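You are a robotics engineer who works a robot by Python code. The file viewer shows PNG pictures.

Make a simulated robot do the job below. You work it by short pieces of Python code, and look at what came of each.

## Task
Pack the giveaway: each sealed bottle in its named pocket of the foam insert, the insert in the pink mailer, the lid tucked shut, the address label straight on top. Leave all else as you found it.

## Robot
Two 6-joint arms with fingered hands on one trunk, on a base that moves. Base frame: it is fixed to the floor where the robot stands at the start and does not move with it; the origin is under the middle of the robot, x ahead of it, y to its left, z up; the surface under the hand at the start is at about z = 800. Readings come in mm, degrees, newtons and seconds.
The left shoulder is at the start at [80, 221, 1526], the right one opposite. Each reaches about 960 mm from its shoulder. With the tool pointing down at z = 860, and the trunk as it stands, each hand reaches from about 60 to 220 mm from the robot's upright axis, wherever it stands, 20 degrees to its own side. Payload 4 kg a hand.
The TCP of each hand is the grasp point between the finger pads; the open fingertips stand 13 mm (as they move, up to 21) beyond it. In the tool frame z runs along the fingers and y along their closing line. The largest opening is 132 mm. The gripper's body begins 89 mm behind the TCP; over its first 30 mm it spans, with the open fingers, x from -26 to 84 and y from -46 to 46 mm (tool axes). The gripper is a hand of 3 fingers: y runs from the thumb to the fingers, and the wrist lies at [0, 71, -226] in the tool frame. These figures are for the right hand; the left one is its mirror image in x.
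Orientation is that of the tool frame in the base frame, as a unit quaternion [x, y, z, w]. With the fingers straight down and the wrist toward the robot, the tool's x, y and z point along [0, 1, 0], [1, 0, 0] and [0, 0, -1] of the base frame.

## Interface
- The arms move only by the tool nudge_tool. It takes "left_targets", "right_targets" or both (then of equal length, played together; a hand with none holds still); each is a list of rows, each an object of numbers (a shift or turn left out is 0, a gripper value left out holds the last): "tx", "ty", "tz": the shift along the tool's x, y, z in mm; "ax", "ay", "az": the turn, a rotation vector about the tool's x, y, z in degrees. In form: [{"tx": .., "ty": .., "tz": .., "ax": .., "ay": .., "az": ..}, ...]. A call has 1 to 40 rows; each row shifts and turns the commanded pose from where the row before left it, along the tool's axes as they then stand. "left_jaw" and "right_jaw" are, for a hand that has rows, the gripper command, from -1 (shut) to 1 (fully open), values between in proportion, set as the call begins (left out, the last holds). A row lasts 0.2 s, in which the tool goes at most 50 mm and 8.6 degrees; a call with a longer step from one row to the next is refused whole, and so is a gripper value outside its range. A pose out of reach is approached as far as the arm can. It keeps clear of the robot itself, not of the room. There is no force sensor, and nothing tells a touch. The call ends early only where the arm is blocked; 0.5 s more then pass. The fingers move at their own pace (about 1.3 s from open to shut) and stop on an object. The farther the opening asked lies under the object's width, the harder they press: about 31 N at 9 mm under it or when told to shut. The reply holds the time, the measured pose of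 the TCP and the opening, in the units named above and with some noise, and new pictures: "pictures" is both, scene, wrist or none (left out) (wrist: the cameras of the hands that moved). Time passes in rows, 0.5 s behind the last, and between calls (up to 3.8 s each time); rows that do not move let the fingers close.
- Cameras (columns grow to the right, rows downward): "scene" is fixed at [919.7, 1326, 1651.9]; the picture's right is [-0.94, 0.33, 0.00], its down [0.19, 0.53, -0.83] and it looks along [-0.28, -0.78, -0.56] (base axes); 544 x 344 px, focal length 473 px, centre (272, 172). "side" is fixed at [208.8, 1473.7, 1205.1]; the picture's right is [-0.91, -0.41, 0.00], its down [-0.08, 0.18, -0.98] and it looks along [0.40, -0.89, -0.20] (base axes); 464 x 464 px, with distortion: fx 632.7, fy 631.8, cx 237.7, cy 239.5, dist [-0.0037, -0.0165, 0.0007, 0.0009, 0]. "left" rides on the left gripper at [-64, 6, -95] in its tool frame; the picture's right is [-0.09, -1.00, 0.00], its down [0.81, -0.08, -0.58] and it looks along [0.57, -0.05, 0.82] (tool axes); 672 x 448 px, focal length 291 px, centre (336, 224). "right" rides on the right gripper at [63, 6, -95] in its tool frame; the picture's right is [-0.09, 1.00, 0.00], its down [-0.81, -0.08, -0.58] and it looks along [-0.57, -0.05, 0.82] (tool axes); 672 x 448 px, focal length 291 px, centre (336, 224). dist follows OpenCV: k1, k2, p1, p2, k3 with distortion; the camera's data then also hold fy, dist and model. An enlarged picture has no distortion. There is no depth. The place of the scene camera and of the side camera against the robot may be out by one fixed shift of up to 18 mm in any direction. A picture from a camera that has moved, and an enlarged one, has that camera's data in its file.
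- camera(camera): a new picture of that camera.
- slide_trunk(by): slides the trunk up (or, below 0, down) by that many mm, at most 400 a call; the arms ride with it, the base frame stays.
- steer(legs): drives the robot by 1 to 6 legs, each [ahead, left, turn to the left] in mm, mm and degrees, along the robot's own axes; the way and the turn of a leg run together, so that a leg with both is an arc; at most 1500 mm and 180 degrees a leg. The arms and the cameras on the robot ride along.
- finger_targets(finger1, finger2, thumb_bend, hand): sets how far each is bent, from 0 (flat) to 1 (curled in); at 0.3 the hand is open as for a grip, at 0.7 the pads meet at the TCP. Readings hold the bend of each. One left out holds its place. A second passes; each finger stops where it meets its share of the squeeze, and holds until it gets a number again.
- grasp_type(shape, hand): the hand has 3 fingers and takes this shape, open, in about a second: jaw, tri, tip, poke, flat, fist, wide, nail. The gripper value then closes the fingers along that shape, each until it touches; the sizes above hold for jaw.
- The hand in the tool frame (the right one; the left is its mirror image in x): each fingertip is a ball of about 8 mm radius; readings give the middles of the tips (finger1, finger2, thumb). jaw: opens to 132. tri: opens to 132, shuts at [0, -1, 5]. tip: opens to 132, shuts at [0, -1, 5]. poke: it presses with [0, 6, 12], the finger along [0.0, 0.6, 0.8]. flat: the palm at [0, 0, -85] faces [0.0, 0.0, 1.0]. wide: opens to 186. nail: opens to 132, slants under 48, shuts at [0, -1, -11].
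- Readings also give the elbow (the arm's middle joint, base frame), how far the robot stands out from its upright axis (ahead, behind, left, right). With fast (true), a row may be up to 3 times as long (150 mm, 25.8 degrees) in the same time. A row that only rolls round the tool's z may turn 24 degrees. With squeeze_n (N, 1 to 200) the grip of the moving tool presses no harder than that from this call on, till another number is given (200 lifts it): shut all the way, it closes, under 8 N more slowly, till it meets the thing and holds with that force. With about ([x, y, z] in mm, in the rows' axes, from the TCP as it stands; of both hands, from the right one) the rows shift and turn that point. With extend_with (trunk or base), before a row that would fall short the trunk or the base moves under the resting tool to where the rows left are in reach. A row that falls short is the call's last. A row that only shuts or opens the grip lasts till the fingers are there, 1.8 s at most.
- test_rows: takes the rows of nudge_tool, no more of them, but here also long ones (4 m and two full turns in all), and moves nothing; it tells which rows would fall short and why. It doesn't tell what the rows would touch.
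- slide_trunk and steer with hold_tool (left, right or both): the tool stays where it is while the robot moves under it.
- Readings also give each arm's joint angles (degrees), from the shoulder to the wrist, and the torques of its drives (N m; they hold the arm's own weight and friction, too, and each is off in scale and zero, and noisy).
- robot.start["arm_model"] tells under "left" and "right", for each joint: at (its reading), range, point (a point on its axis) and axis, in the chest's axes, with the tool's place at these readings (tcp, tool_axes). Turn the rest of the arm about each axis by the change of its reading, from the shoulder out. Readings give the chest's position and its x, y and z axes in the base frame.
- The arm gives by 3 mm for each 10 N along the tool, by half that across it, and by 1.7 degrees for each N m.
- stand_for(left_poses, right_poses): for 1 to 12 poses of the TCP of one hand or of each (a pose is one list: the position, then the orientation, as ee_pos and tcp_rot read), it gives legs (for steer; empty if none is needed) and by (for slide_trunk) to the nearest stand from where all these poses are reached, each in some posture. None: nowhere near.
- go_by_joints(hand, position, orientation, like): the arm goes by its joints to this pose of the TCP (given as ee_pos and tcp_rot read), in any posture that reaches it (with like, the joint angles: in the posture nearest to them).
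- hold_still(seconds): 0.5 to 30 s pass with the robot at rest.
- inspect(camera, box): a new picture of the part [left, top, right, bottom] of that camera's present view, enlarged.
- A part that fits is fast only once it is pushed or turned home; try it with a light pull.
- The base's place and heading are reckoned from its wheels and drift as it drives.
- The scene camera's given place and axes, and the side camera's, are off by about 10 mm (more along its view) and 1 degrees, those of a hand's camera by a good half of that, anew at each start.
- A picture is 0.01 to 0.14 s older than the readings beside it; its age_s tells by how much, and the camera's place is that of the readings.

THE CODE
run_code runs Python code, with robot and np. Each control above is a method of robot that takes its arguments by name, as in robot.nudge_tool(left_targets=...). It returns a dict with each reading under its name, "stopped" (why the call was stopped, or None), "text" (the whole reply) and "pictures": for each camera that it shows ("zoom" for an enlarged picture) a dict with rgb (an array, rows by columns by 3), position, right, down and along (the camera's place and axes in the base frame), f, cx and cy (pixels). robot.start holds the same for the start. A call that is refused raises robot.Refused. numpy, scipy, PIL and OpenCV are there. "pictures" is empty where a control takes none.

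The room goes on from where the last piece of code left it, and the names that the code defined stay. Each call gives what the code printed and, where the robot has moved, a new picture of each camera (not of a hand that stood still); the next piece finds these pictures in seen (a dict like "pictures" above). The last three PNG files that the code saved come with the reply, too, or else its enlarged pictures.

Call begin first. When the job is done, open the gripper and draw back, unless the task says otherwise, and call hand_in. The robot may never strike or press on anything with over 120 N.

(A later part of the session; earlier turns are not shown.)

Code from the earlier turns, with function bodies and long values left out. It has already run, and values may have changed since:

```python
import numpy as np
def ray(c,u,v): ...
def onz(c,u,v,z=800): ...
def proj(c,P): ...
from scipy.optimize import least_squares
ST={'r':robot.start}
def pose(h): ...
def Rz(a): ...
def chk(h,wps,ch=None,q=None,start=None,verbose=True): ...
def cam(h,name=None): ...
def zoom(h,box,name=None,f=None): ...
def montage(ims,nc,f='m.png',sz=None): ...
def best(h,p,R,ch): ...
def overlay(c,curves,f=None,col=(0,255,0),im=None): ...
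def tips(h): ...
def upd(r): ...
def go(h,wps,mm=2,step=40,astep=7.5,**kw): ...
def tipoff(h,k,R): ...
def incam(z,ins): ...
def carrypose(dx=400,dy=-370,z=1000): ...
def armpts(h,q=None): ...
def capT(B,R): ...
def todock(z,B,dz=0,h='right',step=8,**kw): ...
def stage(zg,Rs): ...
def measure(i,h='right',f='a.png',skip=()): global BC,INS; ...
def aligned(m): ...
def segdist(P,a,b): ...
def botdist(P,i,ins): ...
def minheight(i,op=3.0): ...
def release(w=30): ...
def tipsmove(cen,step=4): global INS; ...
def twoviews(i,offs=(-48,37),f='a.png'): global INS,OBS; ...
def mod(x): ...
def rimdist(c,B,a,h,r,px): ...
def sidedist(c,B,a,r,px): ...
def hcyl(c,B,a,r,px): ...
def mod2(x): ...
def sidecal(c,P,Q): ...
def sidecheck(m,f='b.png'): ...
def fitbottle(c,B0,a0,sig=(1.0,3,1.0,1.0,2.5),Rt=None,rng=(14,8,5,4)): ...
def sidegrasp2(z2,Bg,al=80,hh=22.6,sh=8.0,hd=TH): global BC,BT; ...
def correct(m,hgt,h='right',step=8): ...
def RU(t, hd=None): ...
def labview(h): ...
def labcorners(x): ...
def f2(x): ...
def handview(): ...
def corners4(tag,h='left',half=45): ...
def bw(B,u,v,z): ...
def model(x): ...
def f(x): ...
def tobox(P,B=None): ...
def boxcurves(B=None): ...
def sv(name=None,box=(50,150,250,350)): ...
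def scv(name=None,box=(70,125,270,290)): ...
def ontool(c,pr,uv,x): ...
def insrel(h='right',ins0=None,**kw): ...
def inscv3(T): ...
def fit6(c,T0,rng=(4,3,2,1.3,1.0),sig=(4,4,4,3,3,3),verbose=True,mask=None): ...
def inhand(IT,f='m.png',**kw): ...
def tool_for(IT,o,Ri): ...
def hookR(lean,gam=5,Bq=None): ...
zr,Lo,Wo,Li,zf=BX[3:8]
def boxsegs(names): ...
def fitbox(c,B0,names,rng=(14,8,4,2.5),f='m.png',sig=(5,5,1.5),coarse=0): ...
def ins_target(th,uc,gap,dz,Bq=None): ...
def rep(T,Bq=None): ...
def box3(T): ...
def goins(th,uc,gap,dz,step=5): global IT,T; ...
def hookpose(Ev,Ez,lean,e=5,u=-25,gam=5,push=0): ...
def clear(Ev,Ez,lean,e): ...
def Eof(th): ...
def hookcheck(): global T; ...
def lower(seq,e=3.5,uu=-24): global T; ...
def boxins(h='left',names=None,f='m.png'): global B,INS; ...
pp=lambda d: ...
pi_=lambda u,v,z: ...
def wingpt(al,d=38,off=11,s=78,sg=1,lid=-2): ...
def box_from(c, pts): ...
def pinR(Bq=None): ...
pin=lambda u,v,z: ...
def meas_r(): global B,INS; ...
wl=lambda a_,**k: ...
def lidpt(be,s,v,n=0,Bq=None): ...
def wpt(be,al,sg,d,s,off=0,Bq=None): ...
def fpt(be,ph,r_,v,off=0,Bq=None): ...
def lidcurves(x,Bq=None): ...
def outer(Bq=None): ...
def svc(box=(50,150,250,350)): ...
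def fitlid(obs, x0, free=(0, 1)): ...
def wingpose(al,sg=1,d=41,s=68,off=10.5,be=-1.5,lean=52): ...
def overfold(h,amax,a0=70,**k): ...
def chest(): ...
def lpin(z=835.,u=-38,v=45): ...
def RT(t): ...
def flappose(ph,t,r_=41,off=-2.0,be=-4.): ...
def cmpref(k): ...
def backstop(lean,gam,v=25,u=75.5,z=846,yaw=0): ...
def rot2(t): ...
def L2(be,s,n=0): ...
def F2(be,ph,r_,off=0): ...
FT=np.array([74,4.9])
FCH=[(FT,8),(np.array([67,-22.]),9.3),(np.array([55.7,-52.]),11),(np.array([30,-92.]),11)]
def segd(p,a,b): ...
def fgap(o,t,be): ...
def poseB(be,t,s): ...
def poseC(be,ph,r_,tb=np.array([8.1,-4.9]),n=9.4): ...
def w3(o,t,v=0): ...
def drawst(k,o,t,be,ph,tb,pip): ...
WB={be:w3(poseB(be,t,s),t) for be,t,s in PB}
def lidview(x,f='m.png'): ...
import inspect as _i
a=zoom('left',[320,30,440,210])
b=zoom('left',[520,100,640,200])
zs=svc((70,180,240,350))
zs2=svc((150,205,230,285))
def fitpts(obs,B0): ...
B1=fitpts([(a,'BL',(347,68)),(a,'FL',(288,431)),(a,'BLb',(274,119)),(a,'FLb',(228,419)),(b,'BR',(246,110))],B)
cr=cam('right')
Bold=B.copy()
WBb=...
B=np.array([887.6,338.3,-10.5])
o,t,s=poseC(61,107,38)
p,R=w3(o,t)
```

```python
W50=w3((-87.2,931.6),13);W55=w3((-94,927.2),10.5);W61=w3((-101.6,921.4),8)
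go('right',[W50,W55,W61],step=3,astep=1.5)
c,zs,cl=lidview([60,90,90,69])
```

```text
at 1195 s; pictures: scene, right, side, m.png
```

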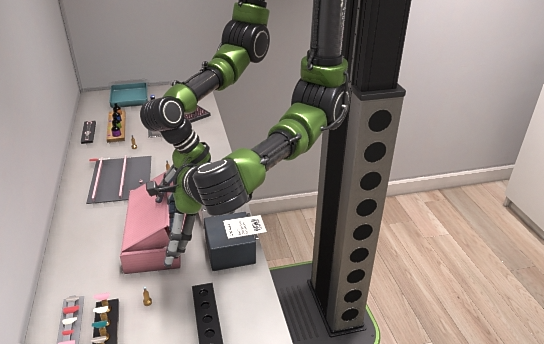

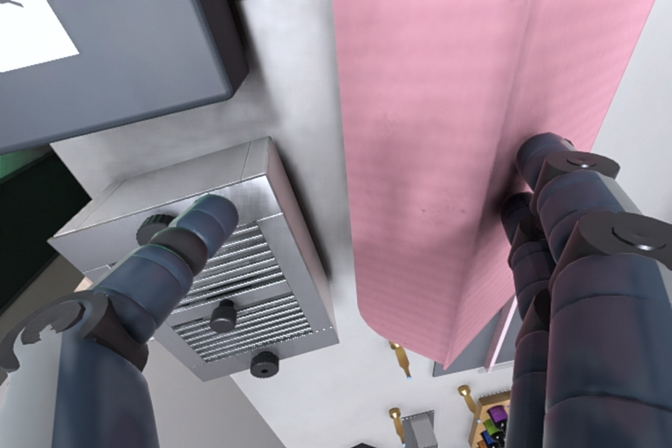

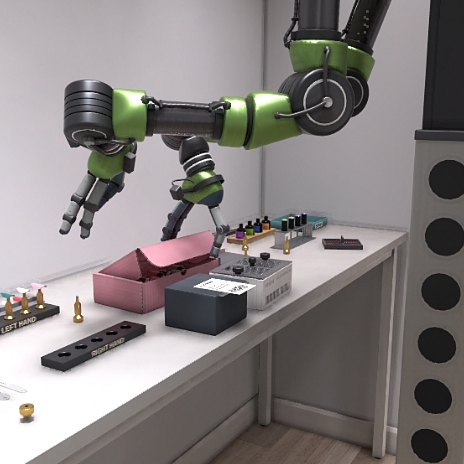

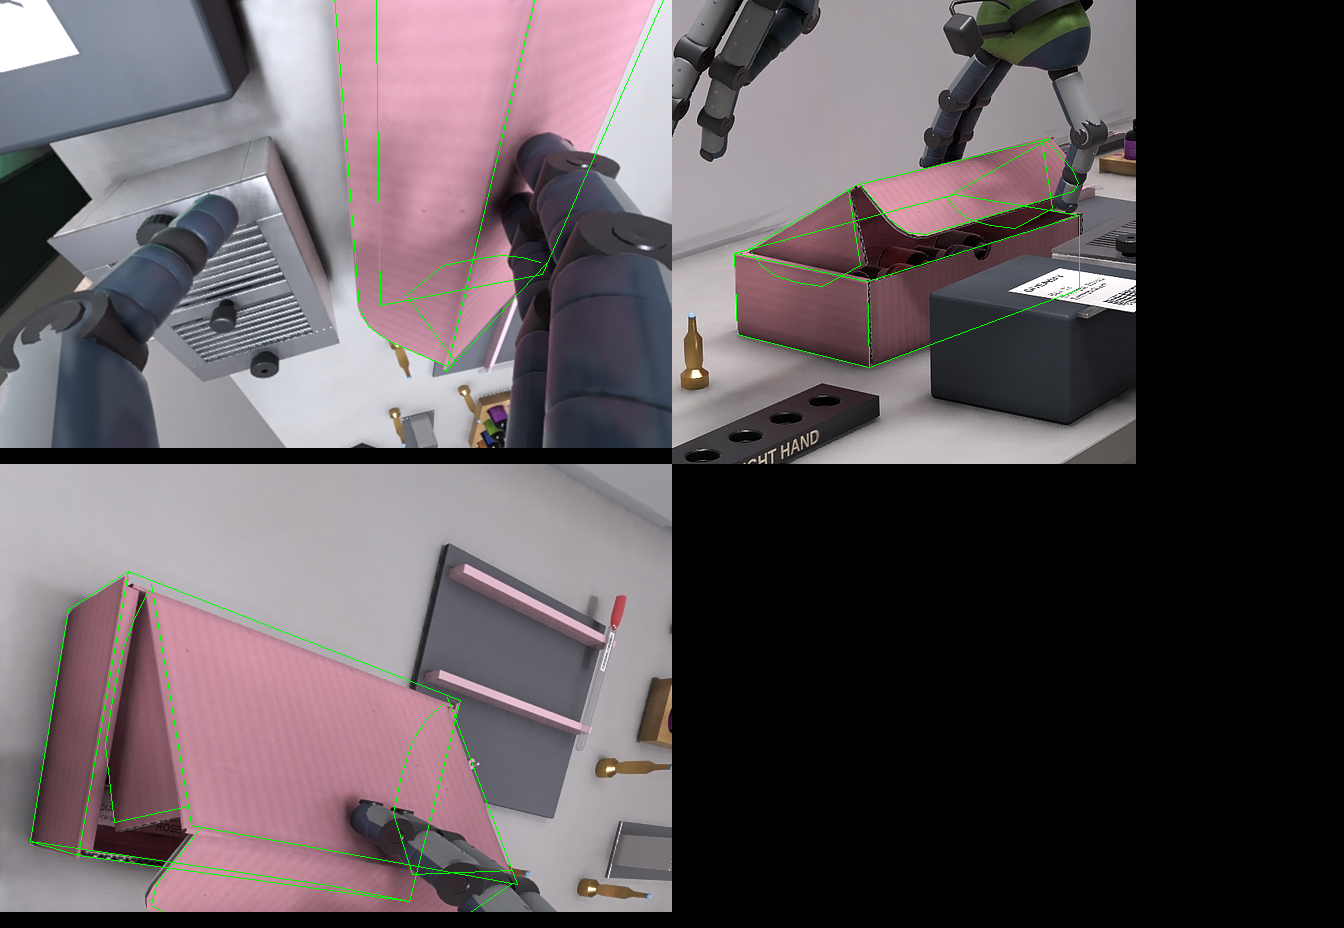

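```python
Ub=Rz(B[2])@np.array([1.,0,0]);Vb=Rz(B[2])@np.array([0,1.,0])
pS,RS=backstop(32,22,v=22,u=75.5,z=846)
pl,Rl=pose('left');print(tobox(pl,B))
go('left',[(bw(B,60,130,1000),hookR(25,24)),(pS+Ub*14+Vb*10+[0,0,60],RS)],step=20,astep=4)
upd(robot.hold_still(seconds=0.5));c=cam('left');overlay(c,outer()+lidcurves([60,90,90,69]),'m.png');print(np.round([tobox(t,B) for t in tips('left')],1))
```

```text
[ -63.3  212.3 1017.4]
[[108.   61.7 911.3]
 [ 88.9  30.4 906.9]
 [ 89.7  12.  958.3]]
at 1200 s; pictures: scene, left, side, m.png
```

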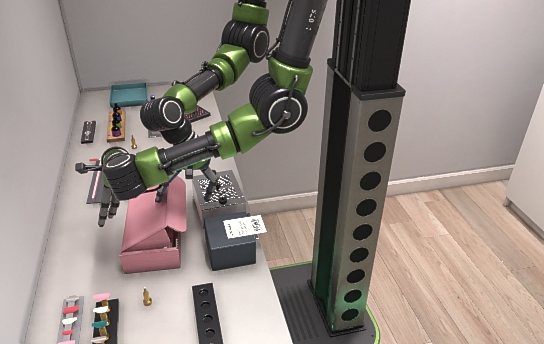

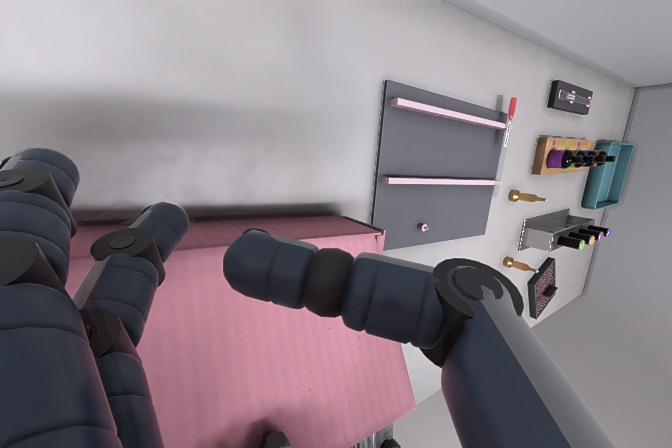

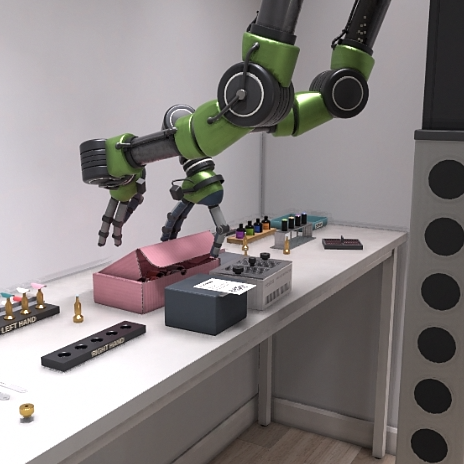

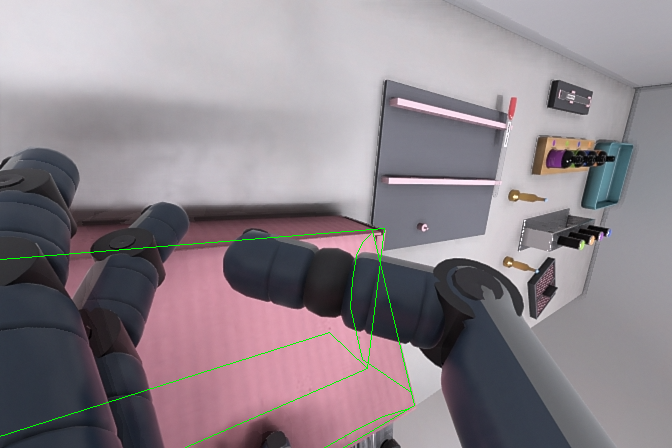

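```python
def lchain(p,R):
    pts=[np.array([13,69.5,5.4]),np.array([13,63.5,-22]),np.array([13,54,-52])];rs=[8,9.3,11];out=[]
    for i in range(2):
        for t in np.linspace(0,1,12):
            out.append((tobox(p+R@(pts[i]+(pts[i+1]-pts[i])*t),B),rs[i]+(rs[i+1]-rs[i])*t))
    return out
def lgap(p,R):
    m=99;best_=None
    for q,r in lchain(p,R):
        d=(q[0]-67.1 if q[2]<865 else np.hypot(q[0]-66,q[2]-864.3)-1.2)-r
        if d<m:m=d;best_=q
    return round(m,1),best_.round(1)
for u in (75.5,78,80,82,84):
    for z in (846,852):
        print(u,z,lgap(*backstop(32,22,v=22,u=u,z=z)))
pS,RS=backstop(32,22,v=15,u=81,z=852)
print(chk('left',[(pS+Ub*6,RS)],verbose=False))
go('left',[(pS+Ub*7+[0,0,20],RS),(pS+Ub*6,RS)],step=8,astep=4)
upd(robot.hold_still(seconds=0.5));c=cam('left');zs=svc((70,180,240,350));montage([overlay(c,outer()+lidcurves([60,90,90,69])),overlay(zs,outer())],2,'m.png');print(np.round([tobox(t,B) for t in tips('left')],1),lgap(*pose('left')))
```

```text
75.5 846 (np.float64(-9.0), array([ 67.1,  28.4, 863.5]))
75.5 852 (np.float64(-6.9), array([ 68.9,  26.8, 865. ]))
78 846 (np.float64(-7.3), array([ 68.6,  29.1, 865.7]))
78 852 (np.float64(-4.7), array([ 70.5,  27.6, 867.2]))
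80 846 (np.float64(-5.4), array([ 70.6,  29.1, 865.7]))
80 852 (np.float64(-2.9), array([ 72.5,  27.6, 867.2]))
82 846 (np.float64(-3.6), array([ 71.7,  29.9, 868. ]))
82 852 (np.float64(-1.0), array([ 74.5,  27.6, 867.2]))
84 846 (np.float64(-1.8), array([ 73.7,  29.9, 868. ]))
84 852 (np.float64(0.7), array([ 75.6,  28.4, 869.5]))
(array([  1.6,  14.1,   0. ,  48.4,  81.2, -73.6,  46. ]), np.float64(0.03456464710436414), np.float64(39.512905116854))
[[105.   45.3 855.7]
 [ 85.8  14.2 851.4]
 [ 86.6  -4.2 902.9]] (np.float64(3.4), array([ 78.5,  20.3, 869.5]))
at 1202 s; pictures: scene, left, side, m.png
```

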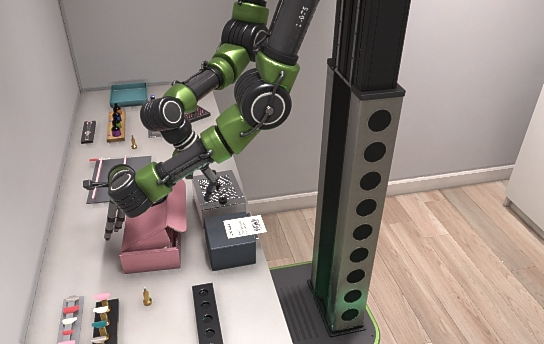

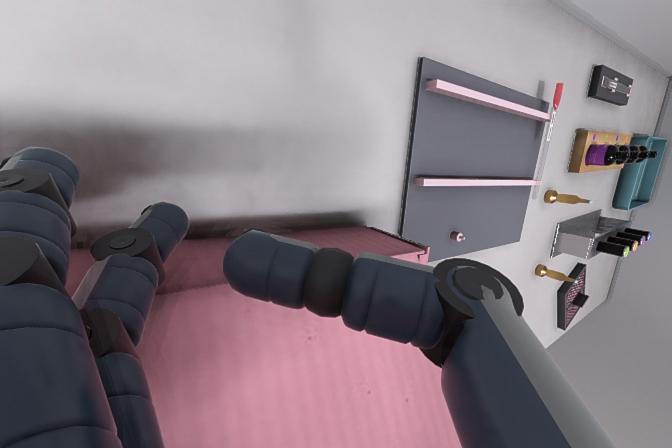

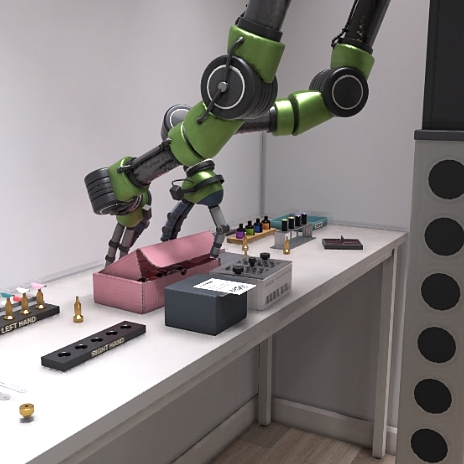

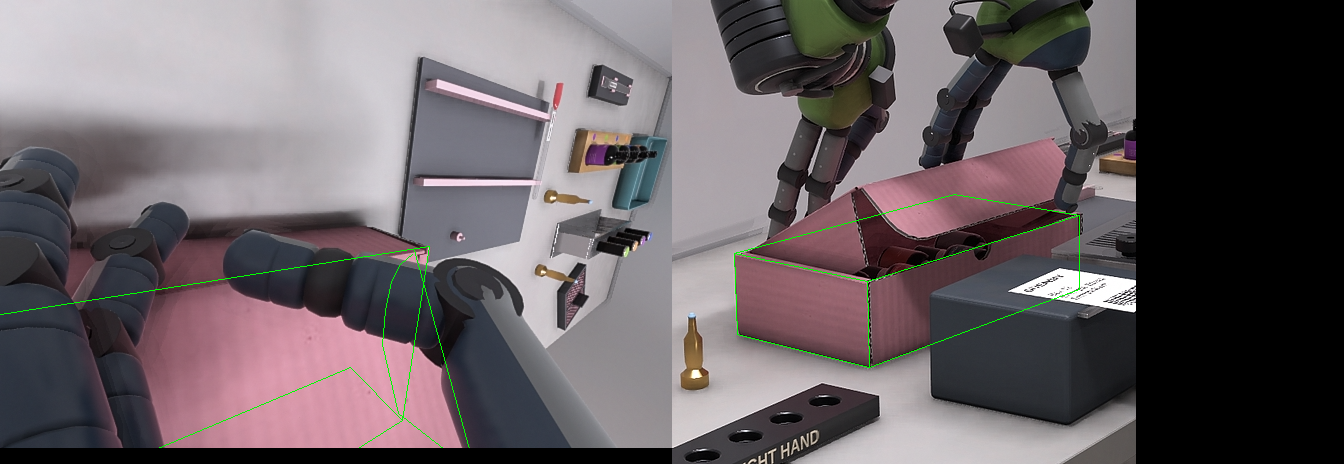

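```python
pl,Rl=pose('left')
go('left',[(pl-Vb*17,Rl),(pl-Vb*17-Ub*3.5,Rl)],step=5,astep=4)
print(lgap(*pose('left')))
r=upd(robot.finger_targets(thumb_bend=0.82,hand='right'))
print(r['right_fingertips'],np.round([tobox(t,B) for t in tips('right')],1))
def lv2(x,f='m.png'):
    upd(robot.hold_still(seconds=0.5));c=cam('right');zs=svc((85,200,225,340));cl=cam('left')
    montage([overlay(c,lidcurves(x)+outer()[:1]),overlay(zs,lidcurves(x)+outer()),overlay(cl,lidcurves(x)+outer()[:1])],2,f);return c,zs,cl
c,zs,cl=lv2([60,90,90,69])
```

```text
(np.float64(0.5), array([ 76. ,   3.9, 867.9]))
[[12.0, 73.3, 5.3], [-11.8, 74.0, 6.2], [0.2, 6.8, -4.7]] [[-27.4  10.4 926.3]
 [-26.5 -13.4 925.6]
 [-94.6  -1.5 927.2]]
at 1205 s; pictures: scene, right, left, side, m.png
```

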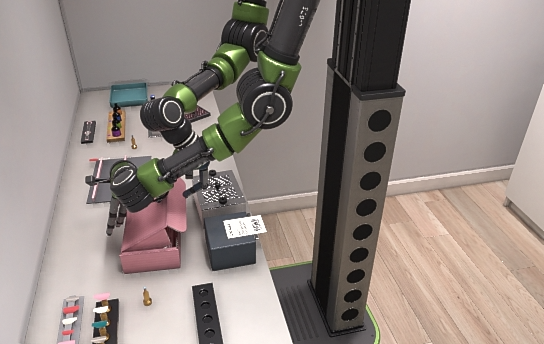

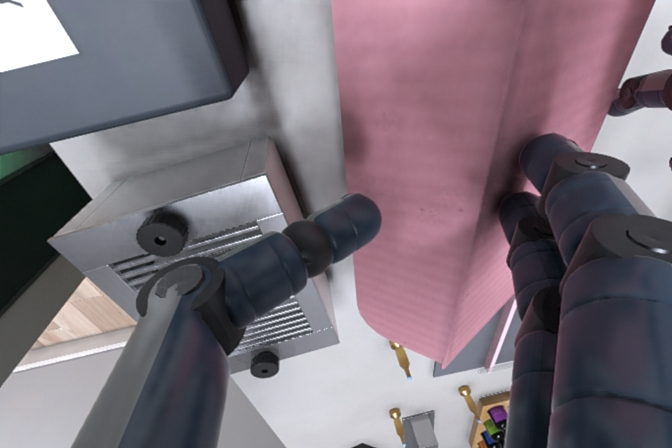

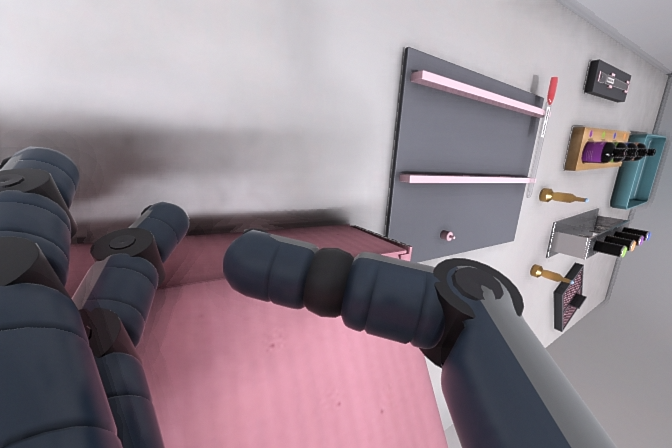

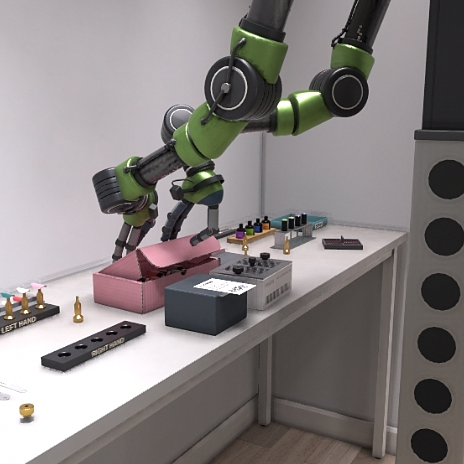

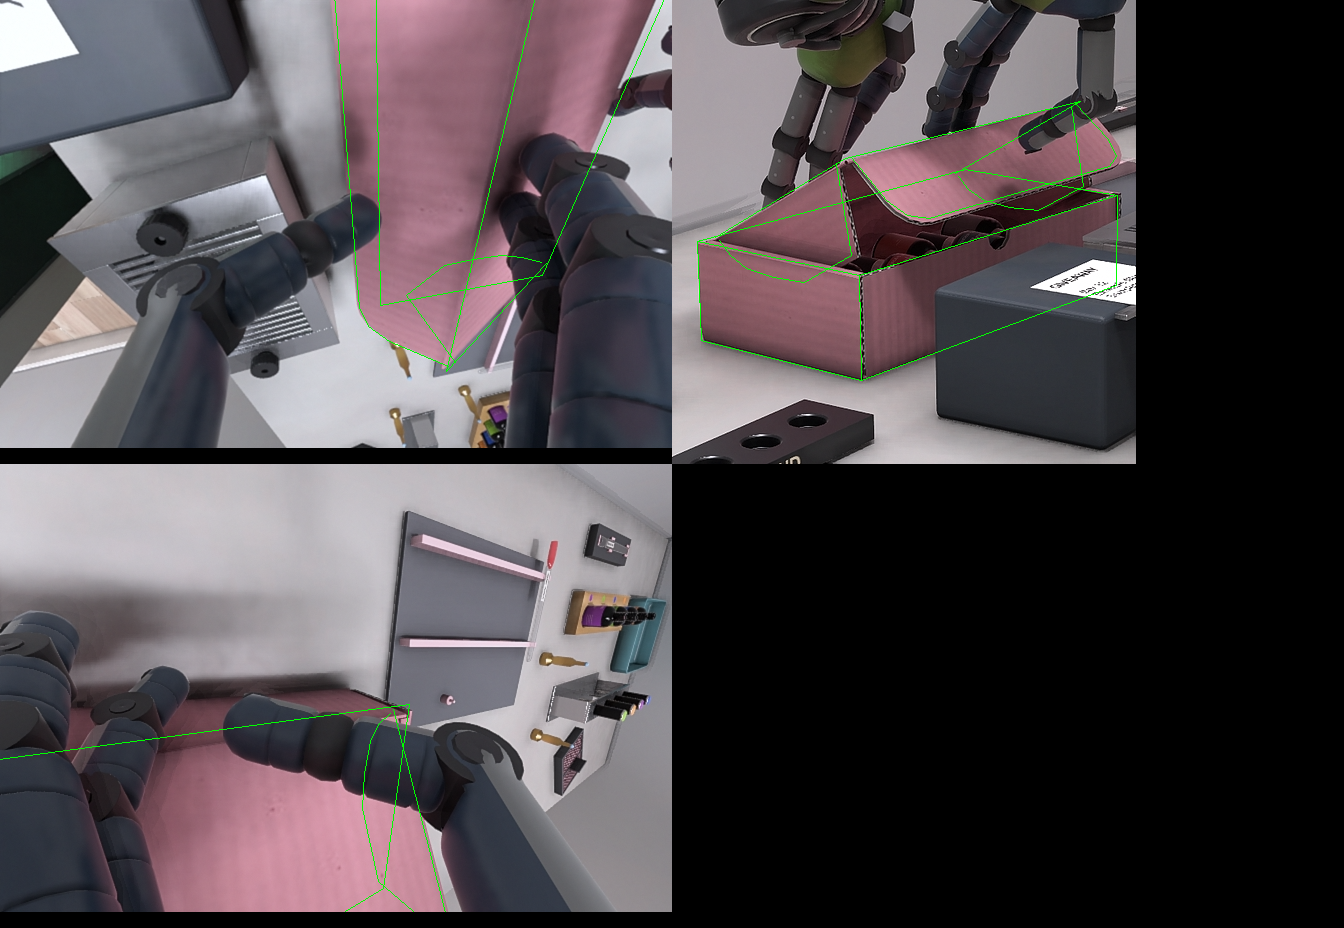

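```python
TB=np.array([7.3,-4.7])
def WC(be,ph,r_):
    o,t,s=poseC(be,ph,r_,tb=TB);return w3(o,t)
wps=[]
for t,s in ((12,110),(16,110),(20,110),(23,110)):
    wps.append(w3(L2(61,s,9.4)-rot2(t)@FT,t))
wps+=[WC(61,69,46),WC(61,74,46),WC(61,80,45)]
print([tobox(w[0],B).round(1).tolist() for w in wps])
go('right',wps,step=3,astep=1.5)
c,zs,cl=lv2([61,90,90,80]);print(ST['r']['right_fingertips'],ST['r']['left_fingertips'],np.round([tobox(t,B) for t in tips('right')],1))
```

```text
[[-99.3, -0.0, 915.3], [-98.3, -0.0, 910.2], [-97.1, 0.0, 905.1], [-95.9, 0.0, 901.4], [-93.1, 0.0, 897.6], [-90.7, 0.0, 893.8], [-87.0, 0.0, 890.5]]
[[12.0, 73.3, 5.3], [-12.0, 70.6, 7.0], [-0.6, 7.7, -6.5]] [[-12.2, 93.7, -6.2], [13.1, 69.5, 5.4], [-0.2, 26.7, -25.8]] [[-23.2  13.9 921.4]
 [-24.7 -10.2 918.6]
 [-86.    1.1 899.3]]
at 1210 s; pictures: scene, right, side, m.png
```

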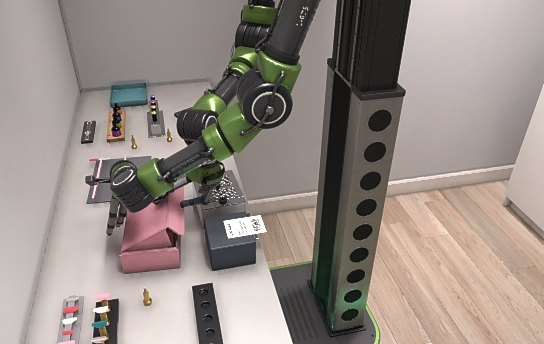

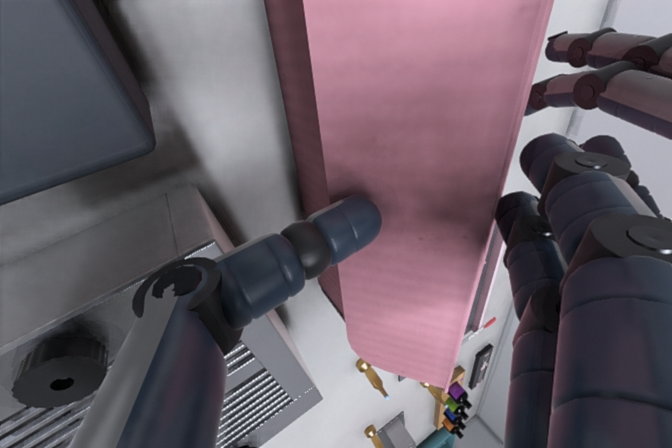

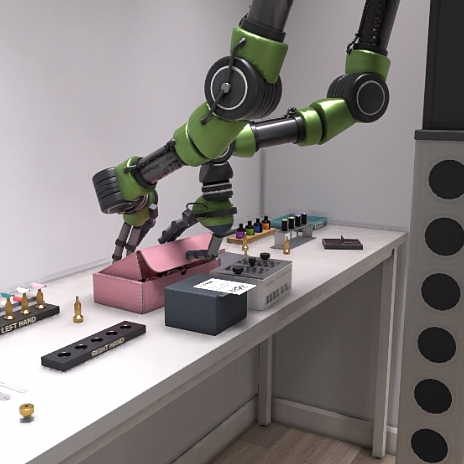

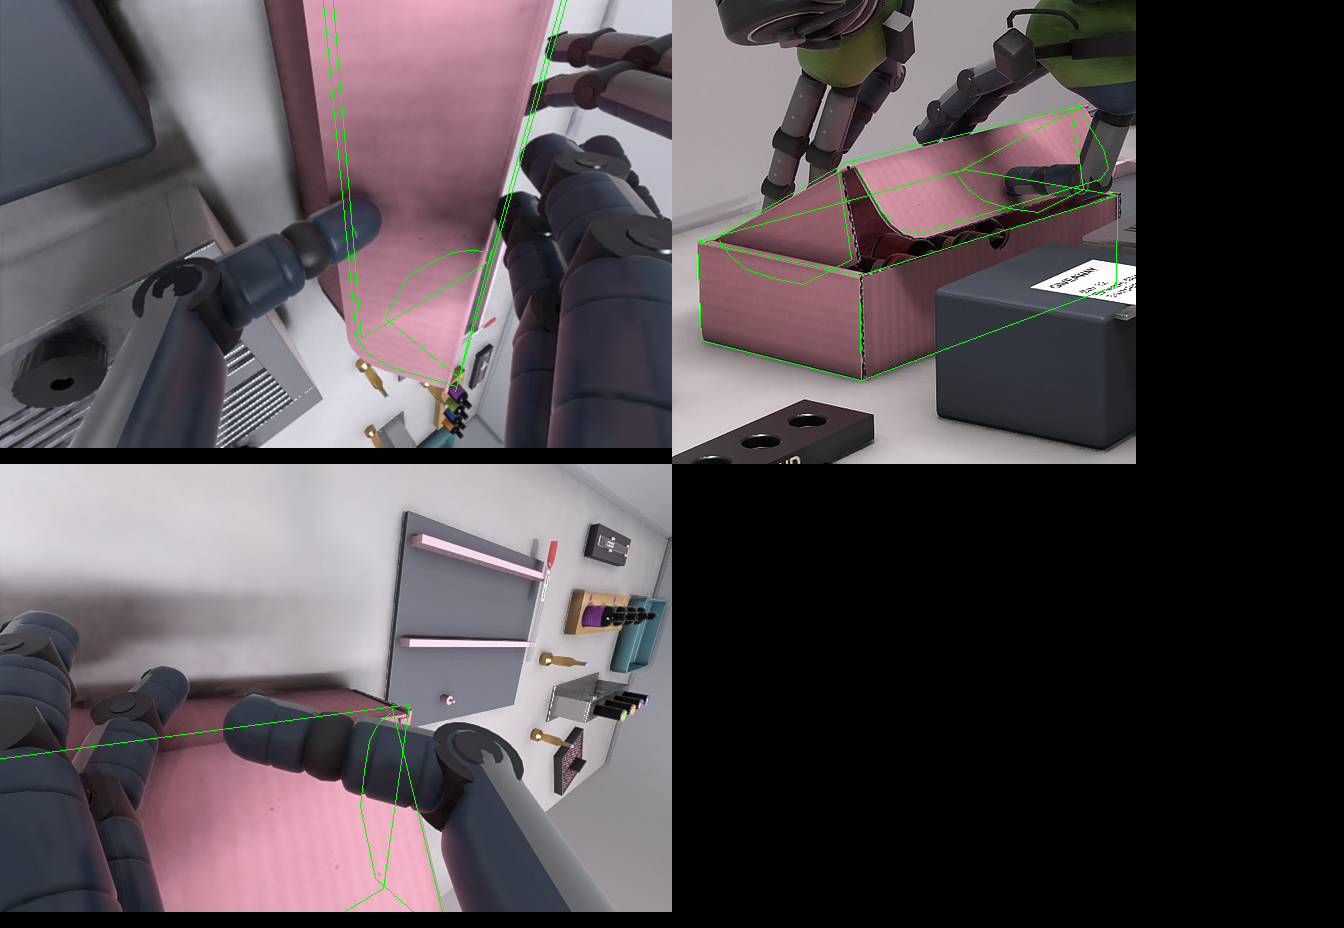

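```python
print(tobox(onz(c,(63,380),887),B).round(1), tobox(onz(c,(195,184),870),B).round(1),tobox(onz(c,(322,398),870),B).round(1))
p,R=pose('right')
print([proj(c,p+R@np.array([0,y,z])).round() for y,z in ((7.7,-6.5),(-18,-18),(-40,-35),(-47,-38),(-45,-40))])
z1=zoom('scene',[160,160,270,230]);z2=zoom('side',[185,215,285,315])
```

```text
Traceback (most recent call last):
  File "code241", line 1, in <module>
    print(tobox(onz(c,(63,380),887),B).round(1), tobox(onz(c,(195,184),870),B).round(1),tobox(onz(c,(322,398),870),B).round(1))
                ~~~^^^^^^^^^^^^^^^^
  File "code2", line 15, in onz
    o,d=ray(c,u,v); return o+d*(z-o[2])/d[2]
        ~~~^^^^^^^
  File "code2", line 11, in ray
    a=(u-c['cx'])/c['f']; b=(v-c['cy'])/c['f']
       ~^~~~~~~~
TypeError: unsupported operand type(s) for -: 'tuple' and 'float'
at 1210 s; pictures: none, as the robot has not moved
```

```python
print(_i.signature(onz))
print(tobox(onz(c,63,380,887),B).round(1), tobox(onz(c,195,184,870),B).round(1),tobox(onz(c,322,398,870),B).round(1))
p,R=pose('right')
print([proj(c,p+R@np.array([0,y,z])).round() for y,z in ((7.7,-6.5),(-18,-18),(-40,-35),(-47,-38),(-45,-40),(-35,-30))])
z1=zoom('scene',[160,160,270,230]);z2=zoom('side',[185,215,285,315])
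```

```text
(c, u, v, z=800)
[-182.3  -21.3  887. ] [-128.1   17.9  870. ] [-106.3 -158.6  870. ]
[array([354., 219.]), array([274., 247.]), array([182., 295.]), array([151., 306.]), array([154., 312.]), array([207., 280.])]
at 1210 s; pictures: 2055_zoom.png, 2056_zoom.png
```

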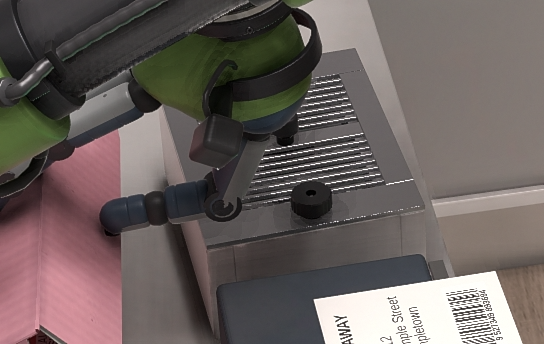

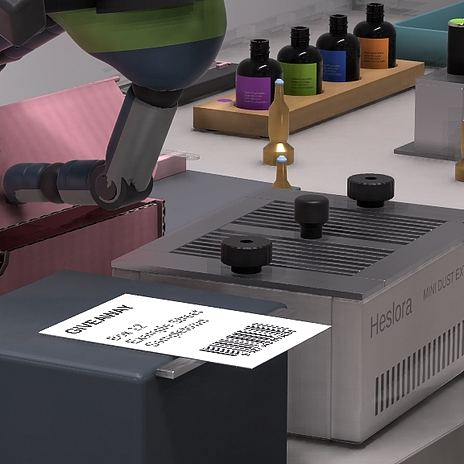

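```python
for TBq,J in ((np.array([7.3,-4.7]),np.array([-40,-35.])),(np.array([-3.,1.5]),np.array([-44,-37.])),(np.array([-9.,4]),np.array([-46,-38.]))):
    print(TBq)
    for be,ph,r_ in [(62,69,42),(62,80,42),(62,90,40),(62,100,38),(62,107,37),(65,107,37),(68,106,36)]:
        o,t,s=poseC(be,ph,r_,tb=TBq);j=o+rot2(t)@J
        # distal link vs rim
        d,_=segd(np.array([-66,864.3]),o+rot2(t)@TBq,j)
        print('  ',be,ph,r_,o.round(1),'t',round(t,1),'s',round(s,1),'tip',F2(be,ph,55).round(1),'joint',j.round(0),'clr ext',round((j[1]-870 if j[0]<-126 else np.linalg.norm(j-[-126,870]))-12,1),'rim',round(d-9,1),'fg',round(fgap(o,t,be),1))
```

```text
[ 7.3 -4.7]
   62 69 42 [-91.2 897.8] t 22.0 s 103.0 tip [-89.2 888.5] joint [-141.  915.] clr ext 33.3 rim 36.4 fg 0.0
   62 80 42 [-86.1 890.4] t 26.8 s 99.7 tip [-81.5 881.3] joint [-138.  904.] clr ext 21.7 rim 28.1 fg -0.0
   62 90 40 [-79.9 886.7] t 27.4 s 93.1 tip [-73.5 876.1] joint [-132.  899.] clr ext 17.4 rim 22.4 fg 0.0
   62 100 38 [-73.7 884.2] t 26.4 s 85.5 tip [-64.7 872.3] joint [-125.  898.] clr ext 15.8 rim 18.6 fg 0.0
   62 107 37 [-69.5 882.9] t 25.4 s 80.2 tip [-58.2 870.6] joint [-121.  897.] clr ext 15.9 rim 17.0 fg 0.0
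   65 107 37 [-70.3 875.8] t 28.4 s 80.2 tip [-58.3 864.1] joint [-122.  888.] clr ext 6.0 rim 10.1 fg 0.0
   68 106 36 [-71.4 870. ] t 30.3 s 80.2 tip [-59.1 857.7] joint [-124.  880.] clr ext -1.7 rim 4.5 fg 0.0
[-3.   1.5]
   62 69 42 [-83.5 906.9] t 10.1 s 90.6 tip [-89.2 888.5] joint [-133.  936.] clr ext 53.6 rim 36.4 fg -0.0
   62 80 42 [-79.2 900.1] t 14.0 s 86.5 tip [-81.5 881.3] joint [-131.  925.] clr ext 43.4 rim 28.1 fg -0.0
   62 90 40 [-73.1 896.4] t 14.4 s 79.7 tip [-73.5 876.1] joint [-125.  921.] clr ext 39.3 rim 22.4 fg -0.0
   62 100 38 [-66.7 893.9] t 13.6 s 72.3 tip [-64.7 872.3] joint [-118.  919.] clr ext 38.1 rim 18.6 fg -0.0
   62 107 37 [-62.3 892.4] t 12.9 s 67.2 tip [-58.2 870.6] joint [-113.  919.] clr ext 38.3 rim 17.0 fg 0.0
   65 107 37 [-63.6 885.7] t 15.9 s 67.2 tip [-58.3 864.1] joint [-116.  909.] clr ext 28.5 rim 10.1 fg 0.0
   68 106 36 [-65.1 880.1] t 18.0 s 67.4 tip [-59.1 857.7] joint [-118.  902.] clr ext 20.6 rim 4.5 fg 0.0
[-9.  4.]
   62 69 42 [-77.6 909.7] t 5.3 s 83.4 tip [-89.2 888.5] joint [-127.  943.] clr ext 61.3 rim 36.4 fg -0.0
   62 80 42 [-73.4 903.3] t 8.8 s 79.0 tip [-81.5 881.3] joint [-125.  934.] clr ext 51.8 rim 28.1 fg -0.0
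   62 90 40 [-67.4 899.6] t 9.1 s 72.2 tip [-73.5 876.1] joint [-119.  930.] clr ext 48.2 rim 22.4 fg 0.0
   62 100 38 [-61. 897.] t 8.5 s 64.9 tip [-64.7 872.3] joint [-112.  928.] clr ext 47.4 rim 18.6 fg 0.0
   62 107 37 [-56.6 895.5] t 7.8 s 59.8 tip [-58.2 870.6] joint [-107.  927.] clr ext 47.9 rim 17.0 fg 0.0
   65 107 37 [-58. 889.] t 10.8 s 59.8 tip [-58.3 864.1] joint [-110.  918.] clr ext 38.2 rim 10.1 fg 0.0
   68 106 36 [-59.6 883.6] t 13.0 s 60.1 tip [-59.1 857.7] joint [-113.  910.] clr ext 30.4 rim 4.5 fg 0.0
at 1210 s; pictures: none, as the robot has not moved
```

```python
go('right',[WC(61,77,35)],step=2,astep=1.2)
r=upd(robot.finger_targets(thumb_bend=0.76,hand='right'))
tt=[]
for i in range(4):
    r=upd(robot.hold_still(seconds=0.5));tt.append(r['right_fingertips'])
print(np.mean(tt,0).round(1),np.round([tobox(t,B) for t in tips('right')],1))
c,zs,cl=lv2([62,90,90,76])
```

```text
[[ 12.   73.3   5.3]
 [-11.2  71.6   5.9]
 [ -0.6  -5.2   5.1]] [[-10.2  10.8 917.2]
 [-11.5 -12.4 916. ]
 [-85.5  -1.9 895. ]]
at 1216 s; pictures: scene, right, side, m.png
```

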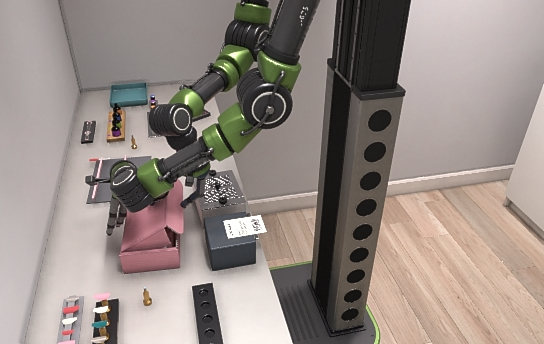

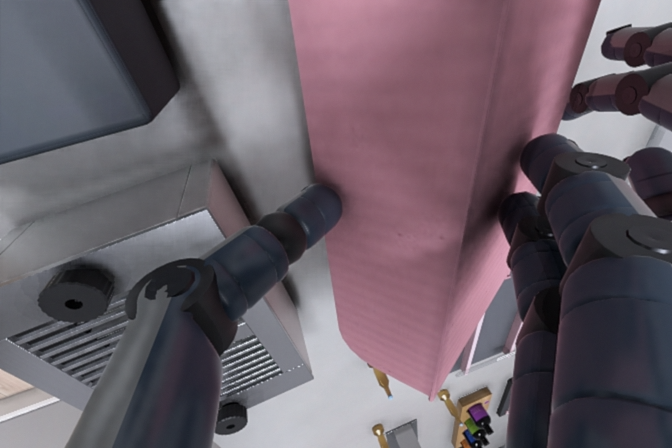

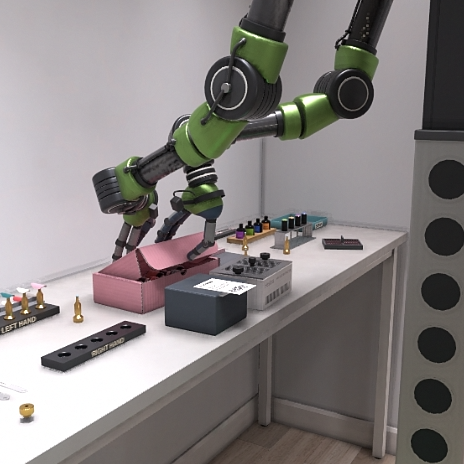

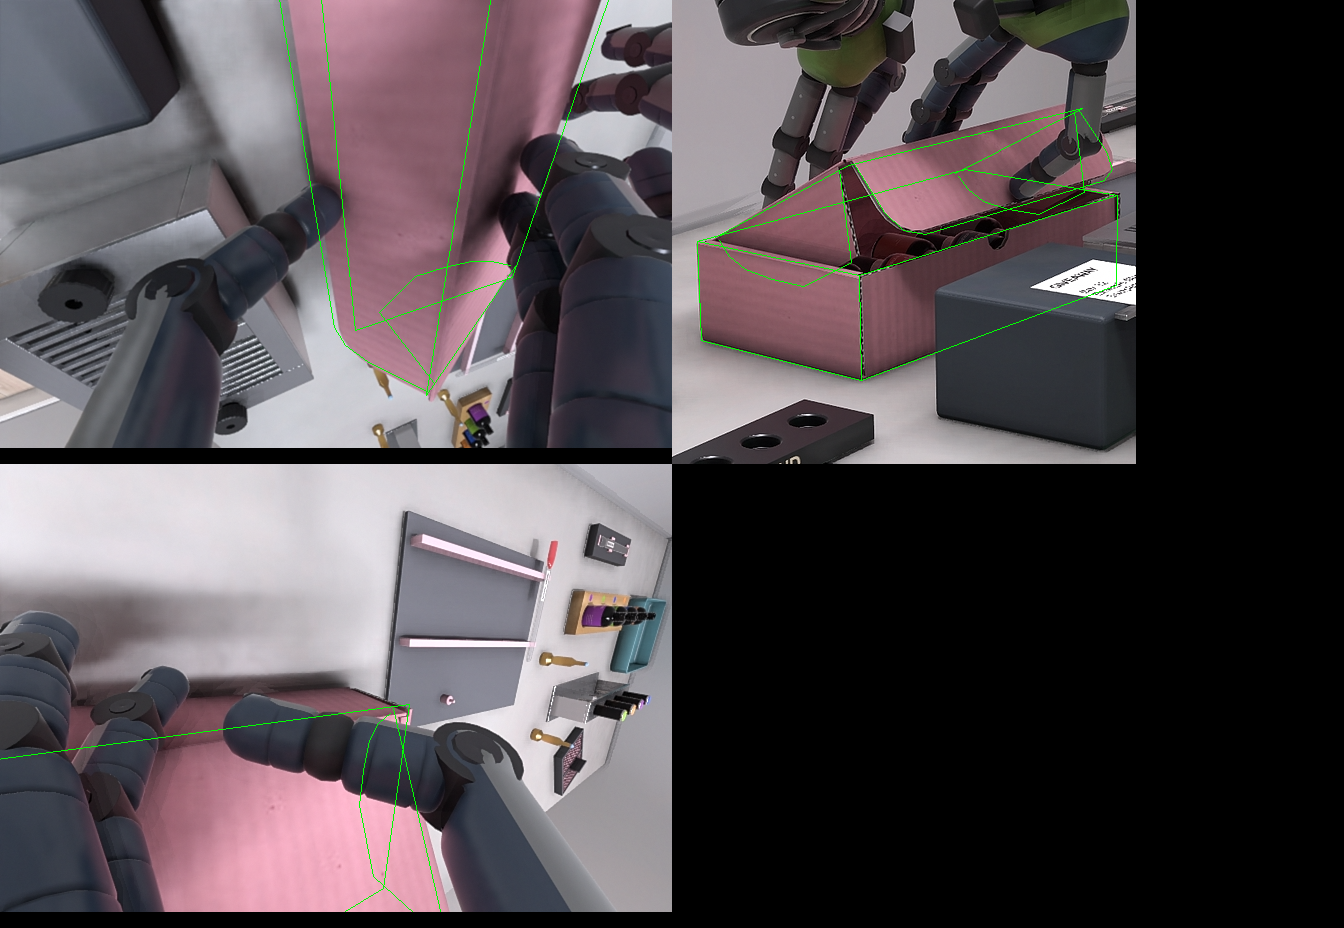

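```python
p,R=pose('right')
def toolx0(c,u,v,x=0):
    o,d=ray(c,u,v);o=R.T@(o-p);d=R.T@d;return o+d*(x-o[0])/d[0]
print(toolx0(c,320,205).round(1),toolx0(c,180,288).round(1),toolx0(c,545,158,12).round(1))
TB=np.array([-3.5,3.])
print(tobox(p,B).round(1),[tobox(w[0],B).round(1).tolist() for w in (WC(61,80,45),WC(61,85,42),WC(61,92,40))])
go('right',[WC(61,80,44),WC(61,85,42),WC(61,92,40)],step=2,astep=1.2)
c,zs,cl=lv2([61,90,90,92]);print(ST['r']['right_fingertips'],ST['r']['left_fingertips'],np.round([tobox(t,B) for t in tips('right')],1))
```

```text
[ 0.  -3.7  5.1] [  0.  -41.  -31.6] [12.  71.3  1.3]
[-81.9  -1.4 901.4] [[-80.3, 0.0, 901.9], [-76.0, 0.0, 901.3], [-71.2, -0.0, 899.4]]
[[12.0, 73.3, 5.3], [-11.7, 72.9, 7.1], [0.3, -6.1, 4.9]] [[-12.2, 93.7, -6.2], [13.1, 69.5, 5.4], [-0.2, 26.7, -25.8]] [[  2.1  12.3 910.8]
 [  2.1 -11.4 908.9]
 [-75.4   0.5 893.6]]
at 1219 s; pictures: scene, right, side, m.png
```

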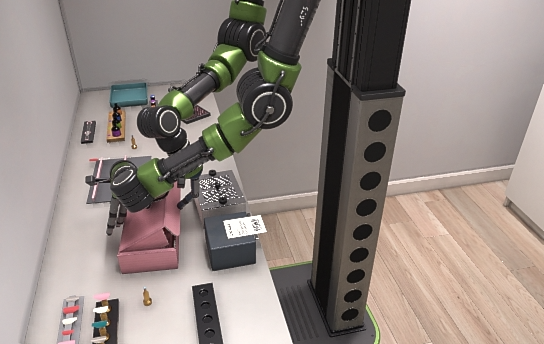

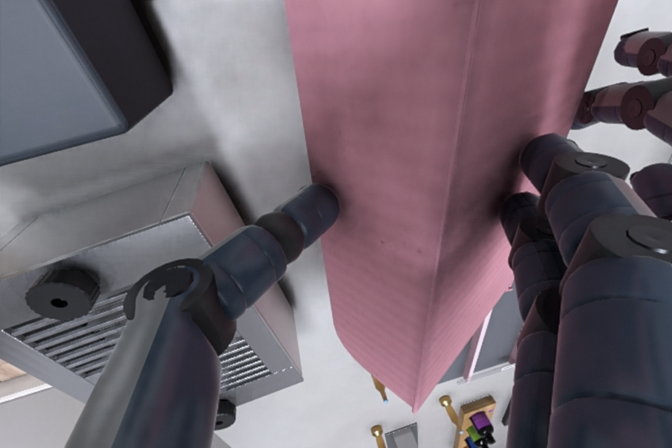

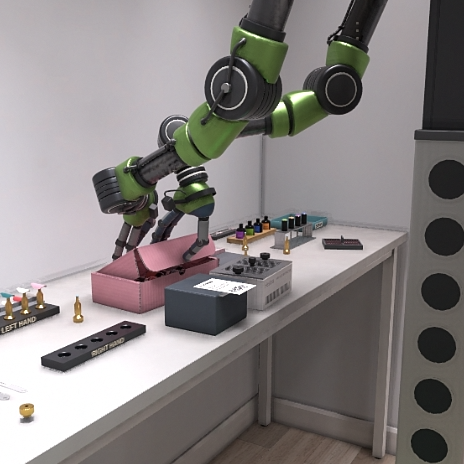

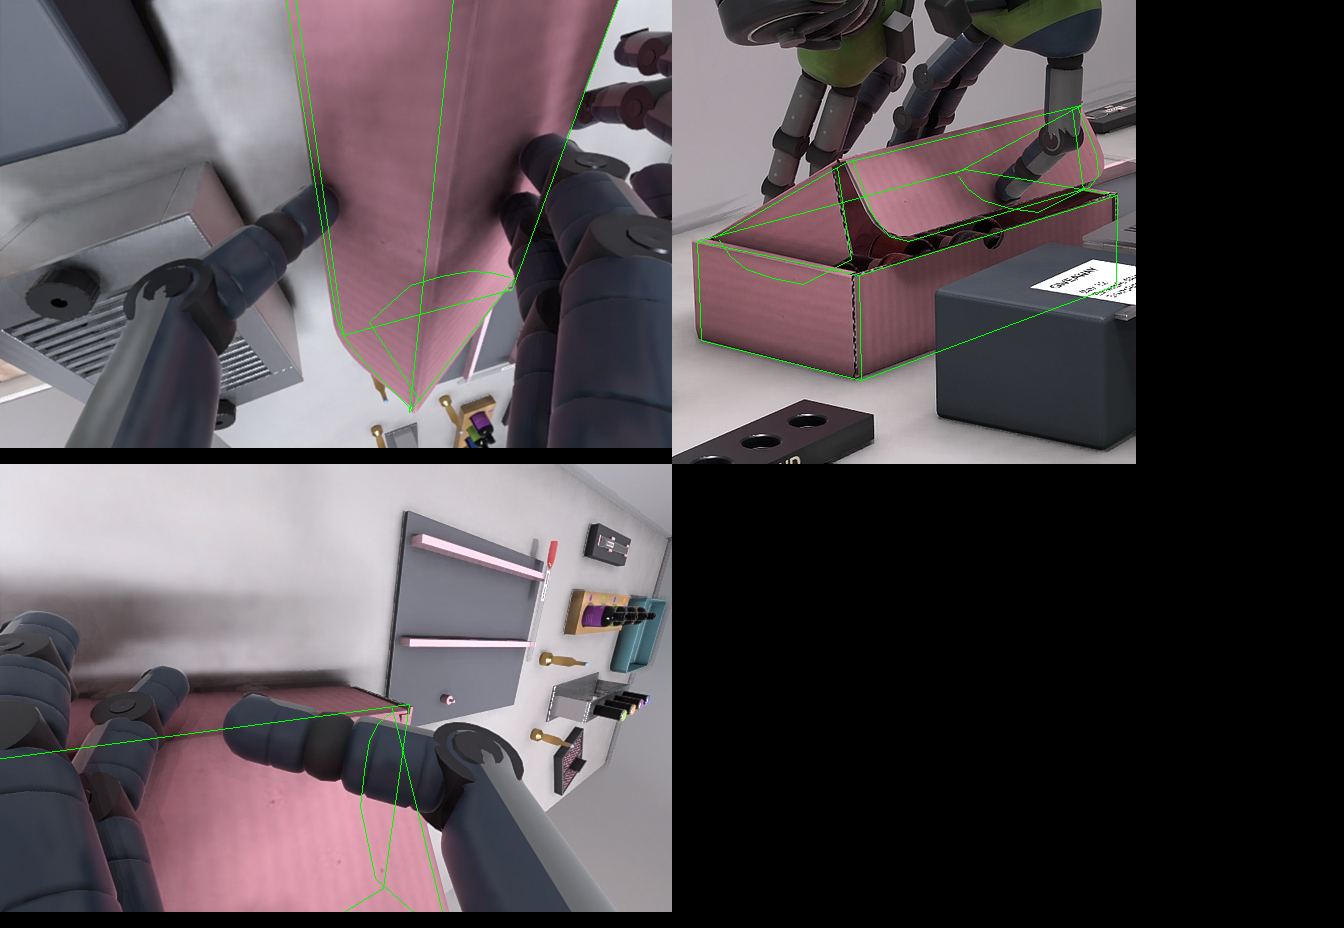

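```python
za=svc((85,225,165,305));zb=svc((160,215,240,295));zc=zoom('left',[330,200,450,280]);zd=zoom('scene',[100,205,200,280])
montage([overlay(za,outer()),overlay(zb,outer()),overlay(zc,outer()[:1]),overlay(zd,[])],2,'m.png')
```

```text
at 1219 s; pictures: m.png
```

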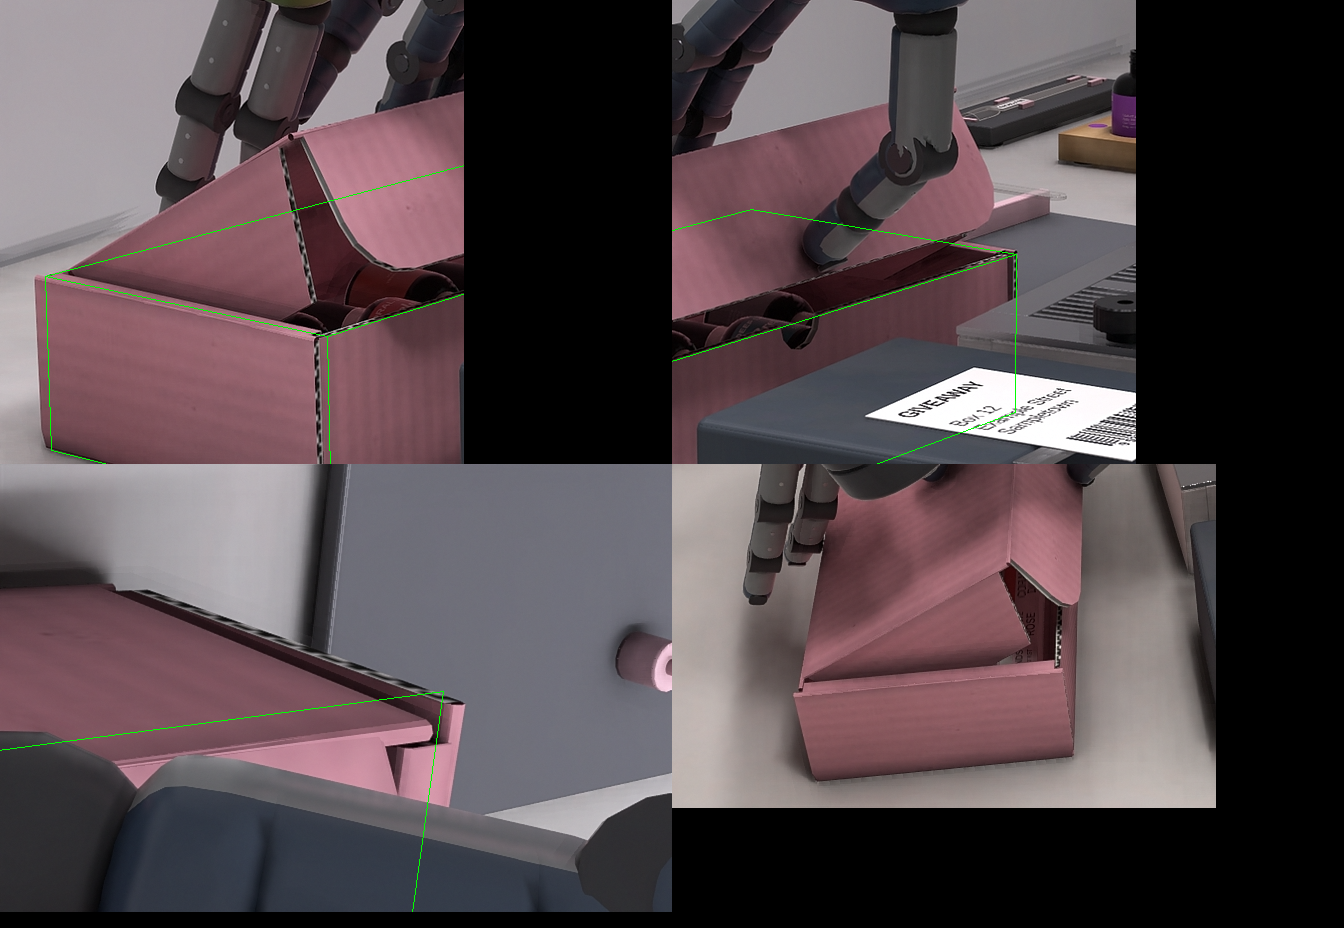

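```python
B=fitpts([(za,'BL',(35,277)),(za,'FL',(320,335)),(zb,'FR',(343,252))],B)
B=np.array([B[0],337.8,B[2]]);Ub=Rz(B[2])@np.array([1.,0,0]);Vb=Rz(B[2])@np.array([0,1.,0])
TB=np.array([-5.,4.])
print(tobox(pose('right')[0],B).round(1),[tobox(w[0],B).round(1).tolist() for w in (WC(61,92,40),WC(61,100,38))],lgap(*pose('left')))
go('right',[WC(61,92,40),WC(61,100,38)],step=2,astep=1.2)
c,zs,cl=lv2([61,90,90,100]);print(ST['r']['right_fingertips'],ST['r']['left_fingertips'],np.round([tobox(t,B) for t in tips('right')],1))
```

```text
[889.8 338.6 -10.9] [ 1.4 -0.4 -0.5  0.3 -0.9  1. ]
[-72.7  -0.2 899.7] [[-69.8, -0.0, 900.5], [-64.5, 0.0, 898.8]] (np.float64(-1.9), array([ 73.5,   4.5, 867.8]))
[[12.0, 73.3, 5.3], [-11.7, 72.9, 7.1], [0.1, -6.6, 5.2]] [[-12.2, 93.7, -6.2], [12.3, 66.5, 5.7], [-0.2, 26.7, -25.8]] [[  6.8  11.8 904.4]
 [  6.7 -11.9 902.6]
 [-72.    0.2 891.2]]
at 1221 s; pictures: scene, right, side, m.png
```

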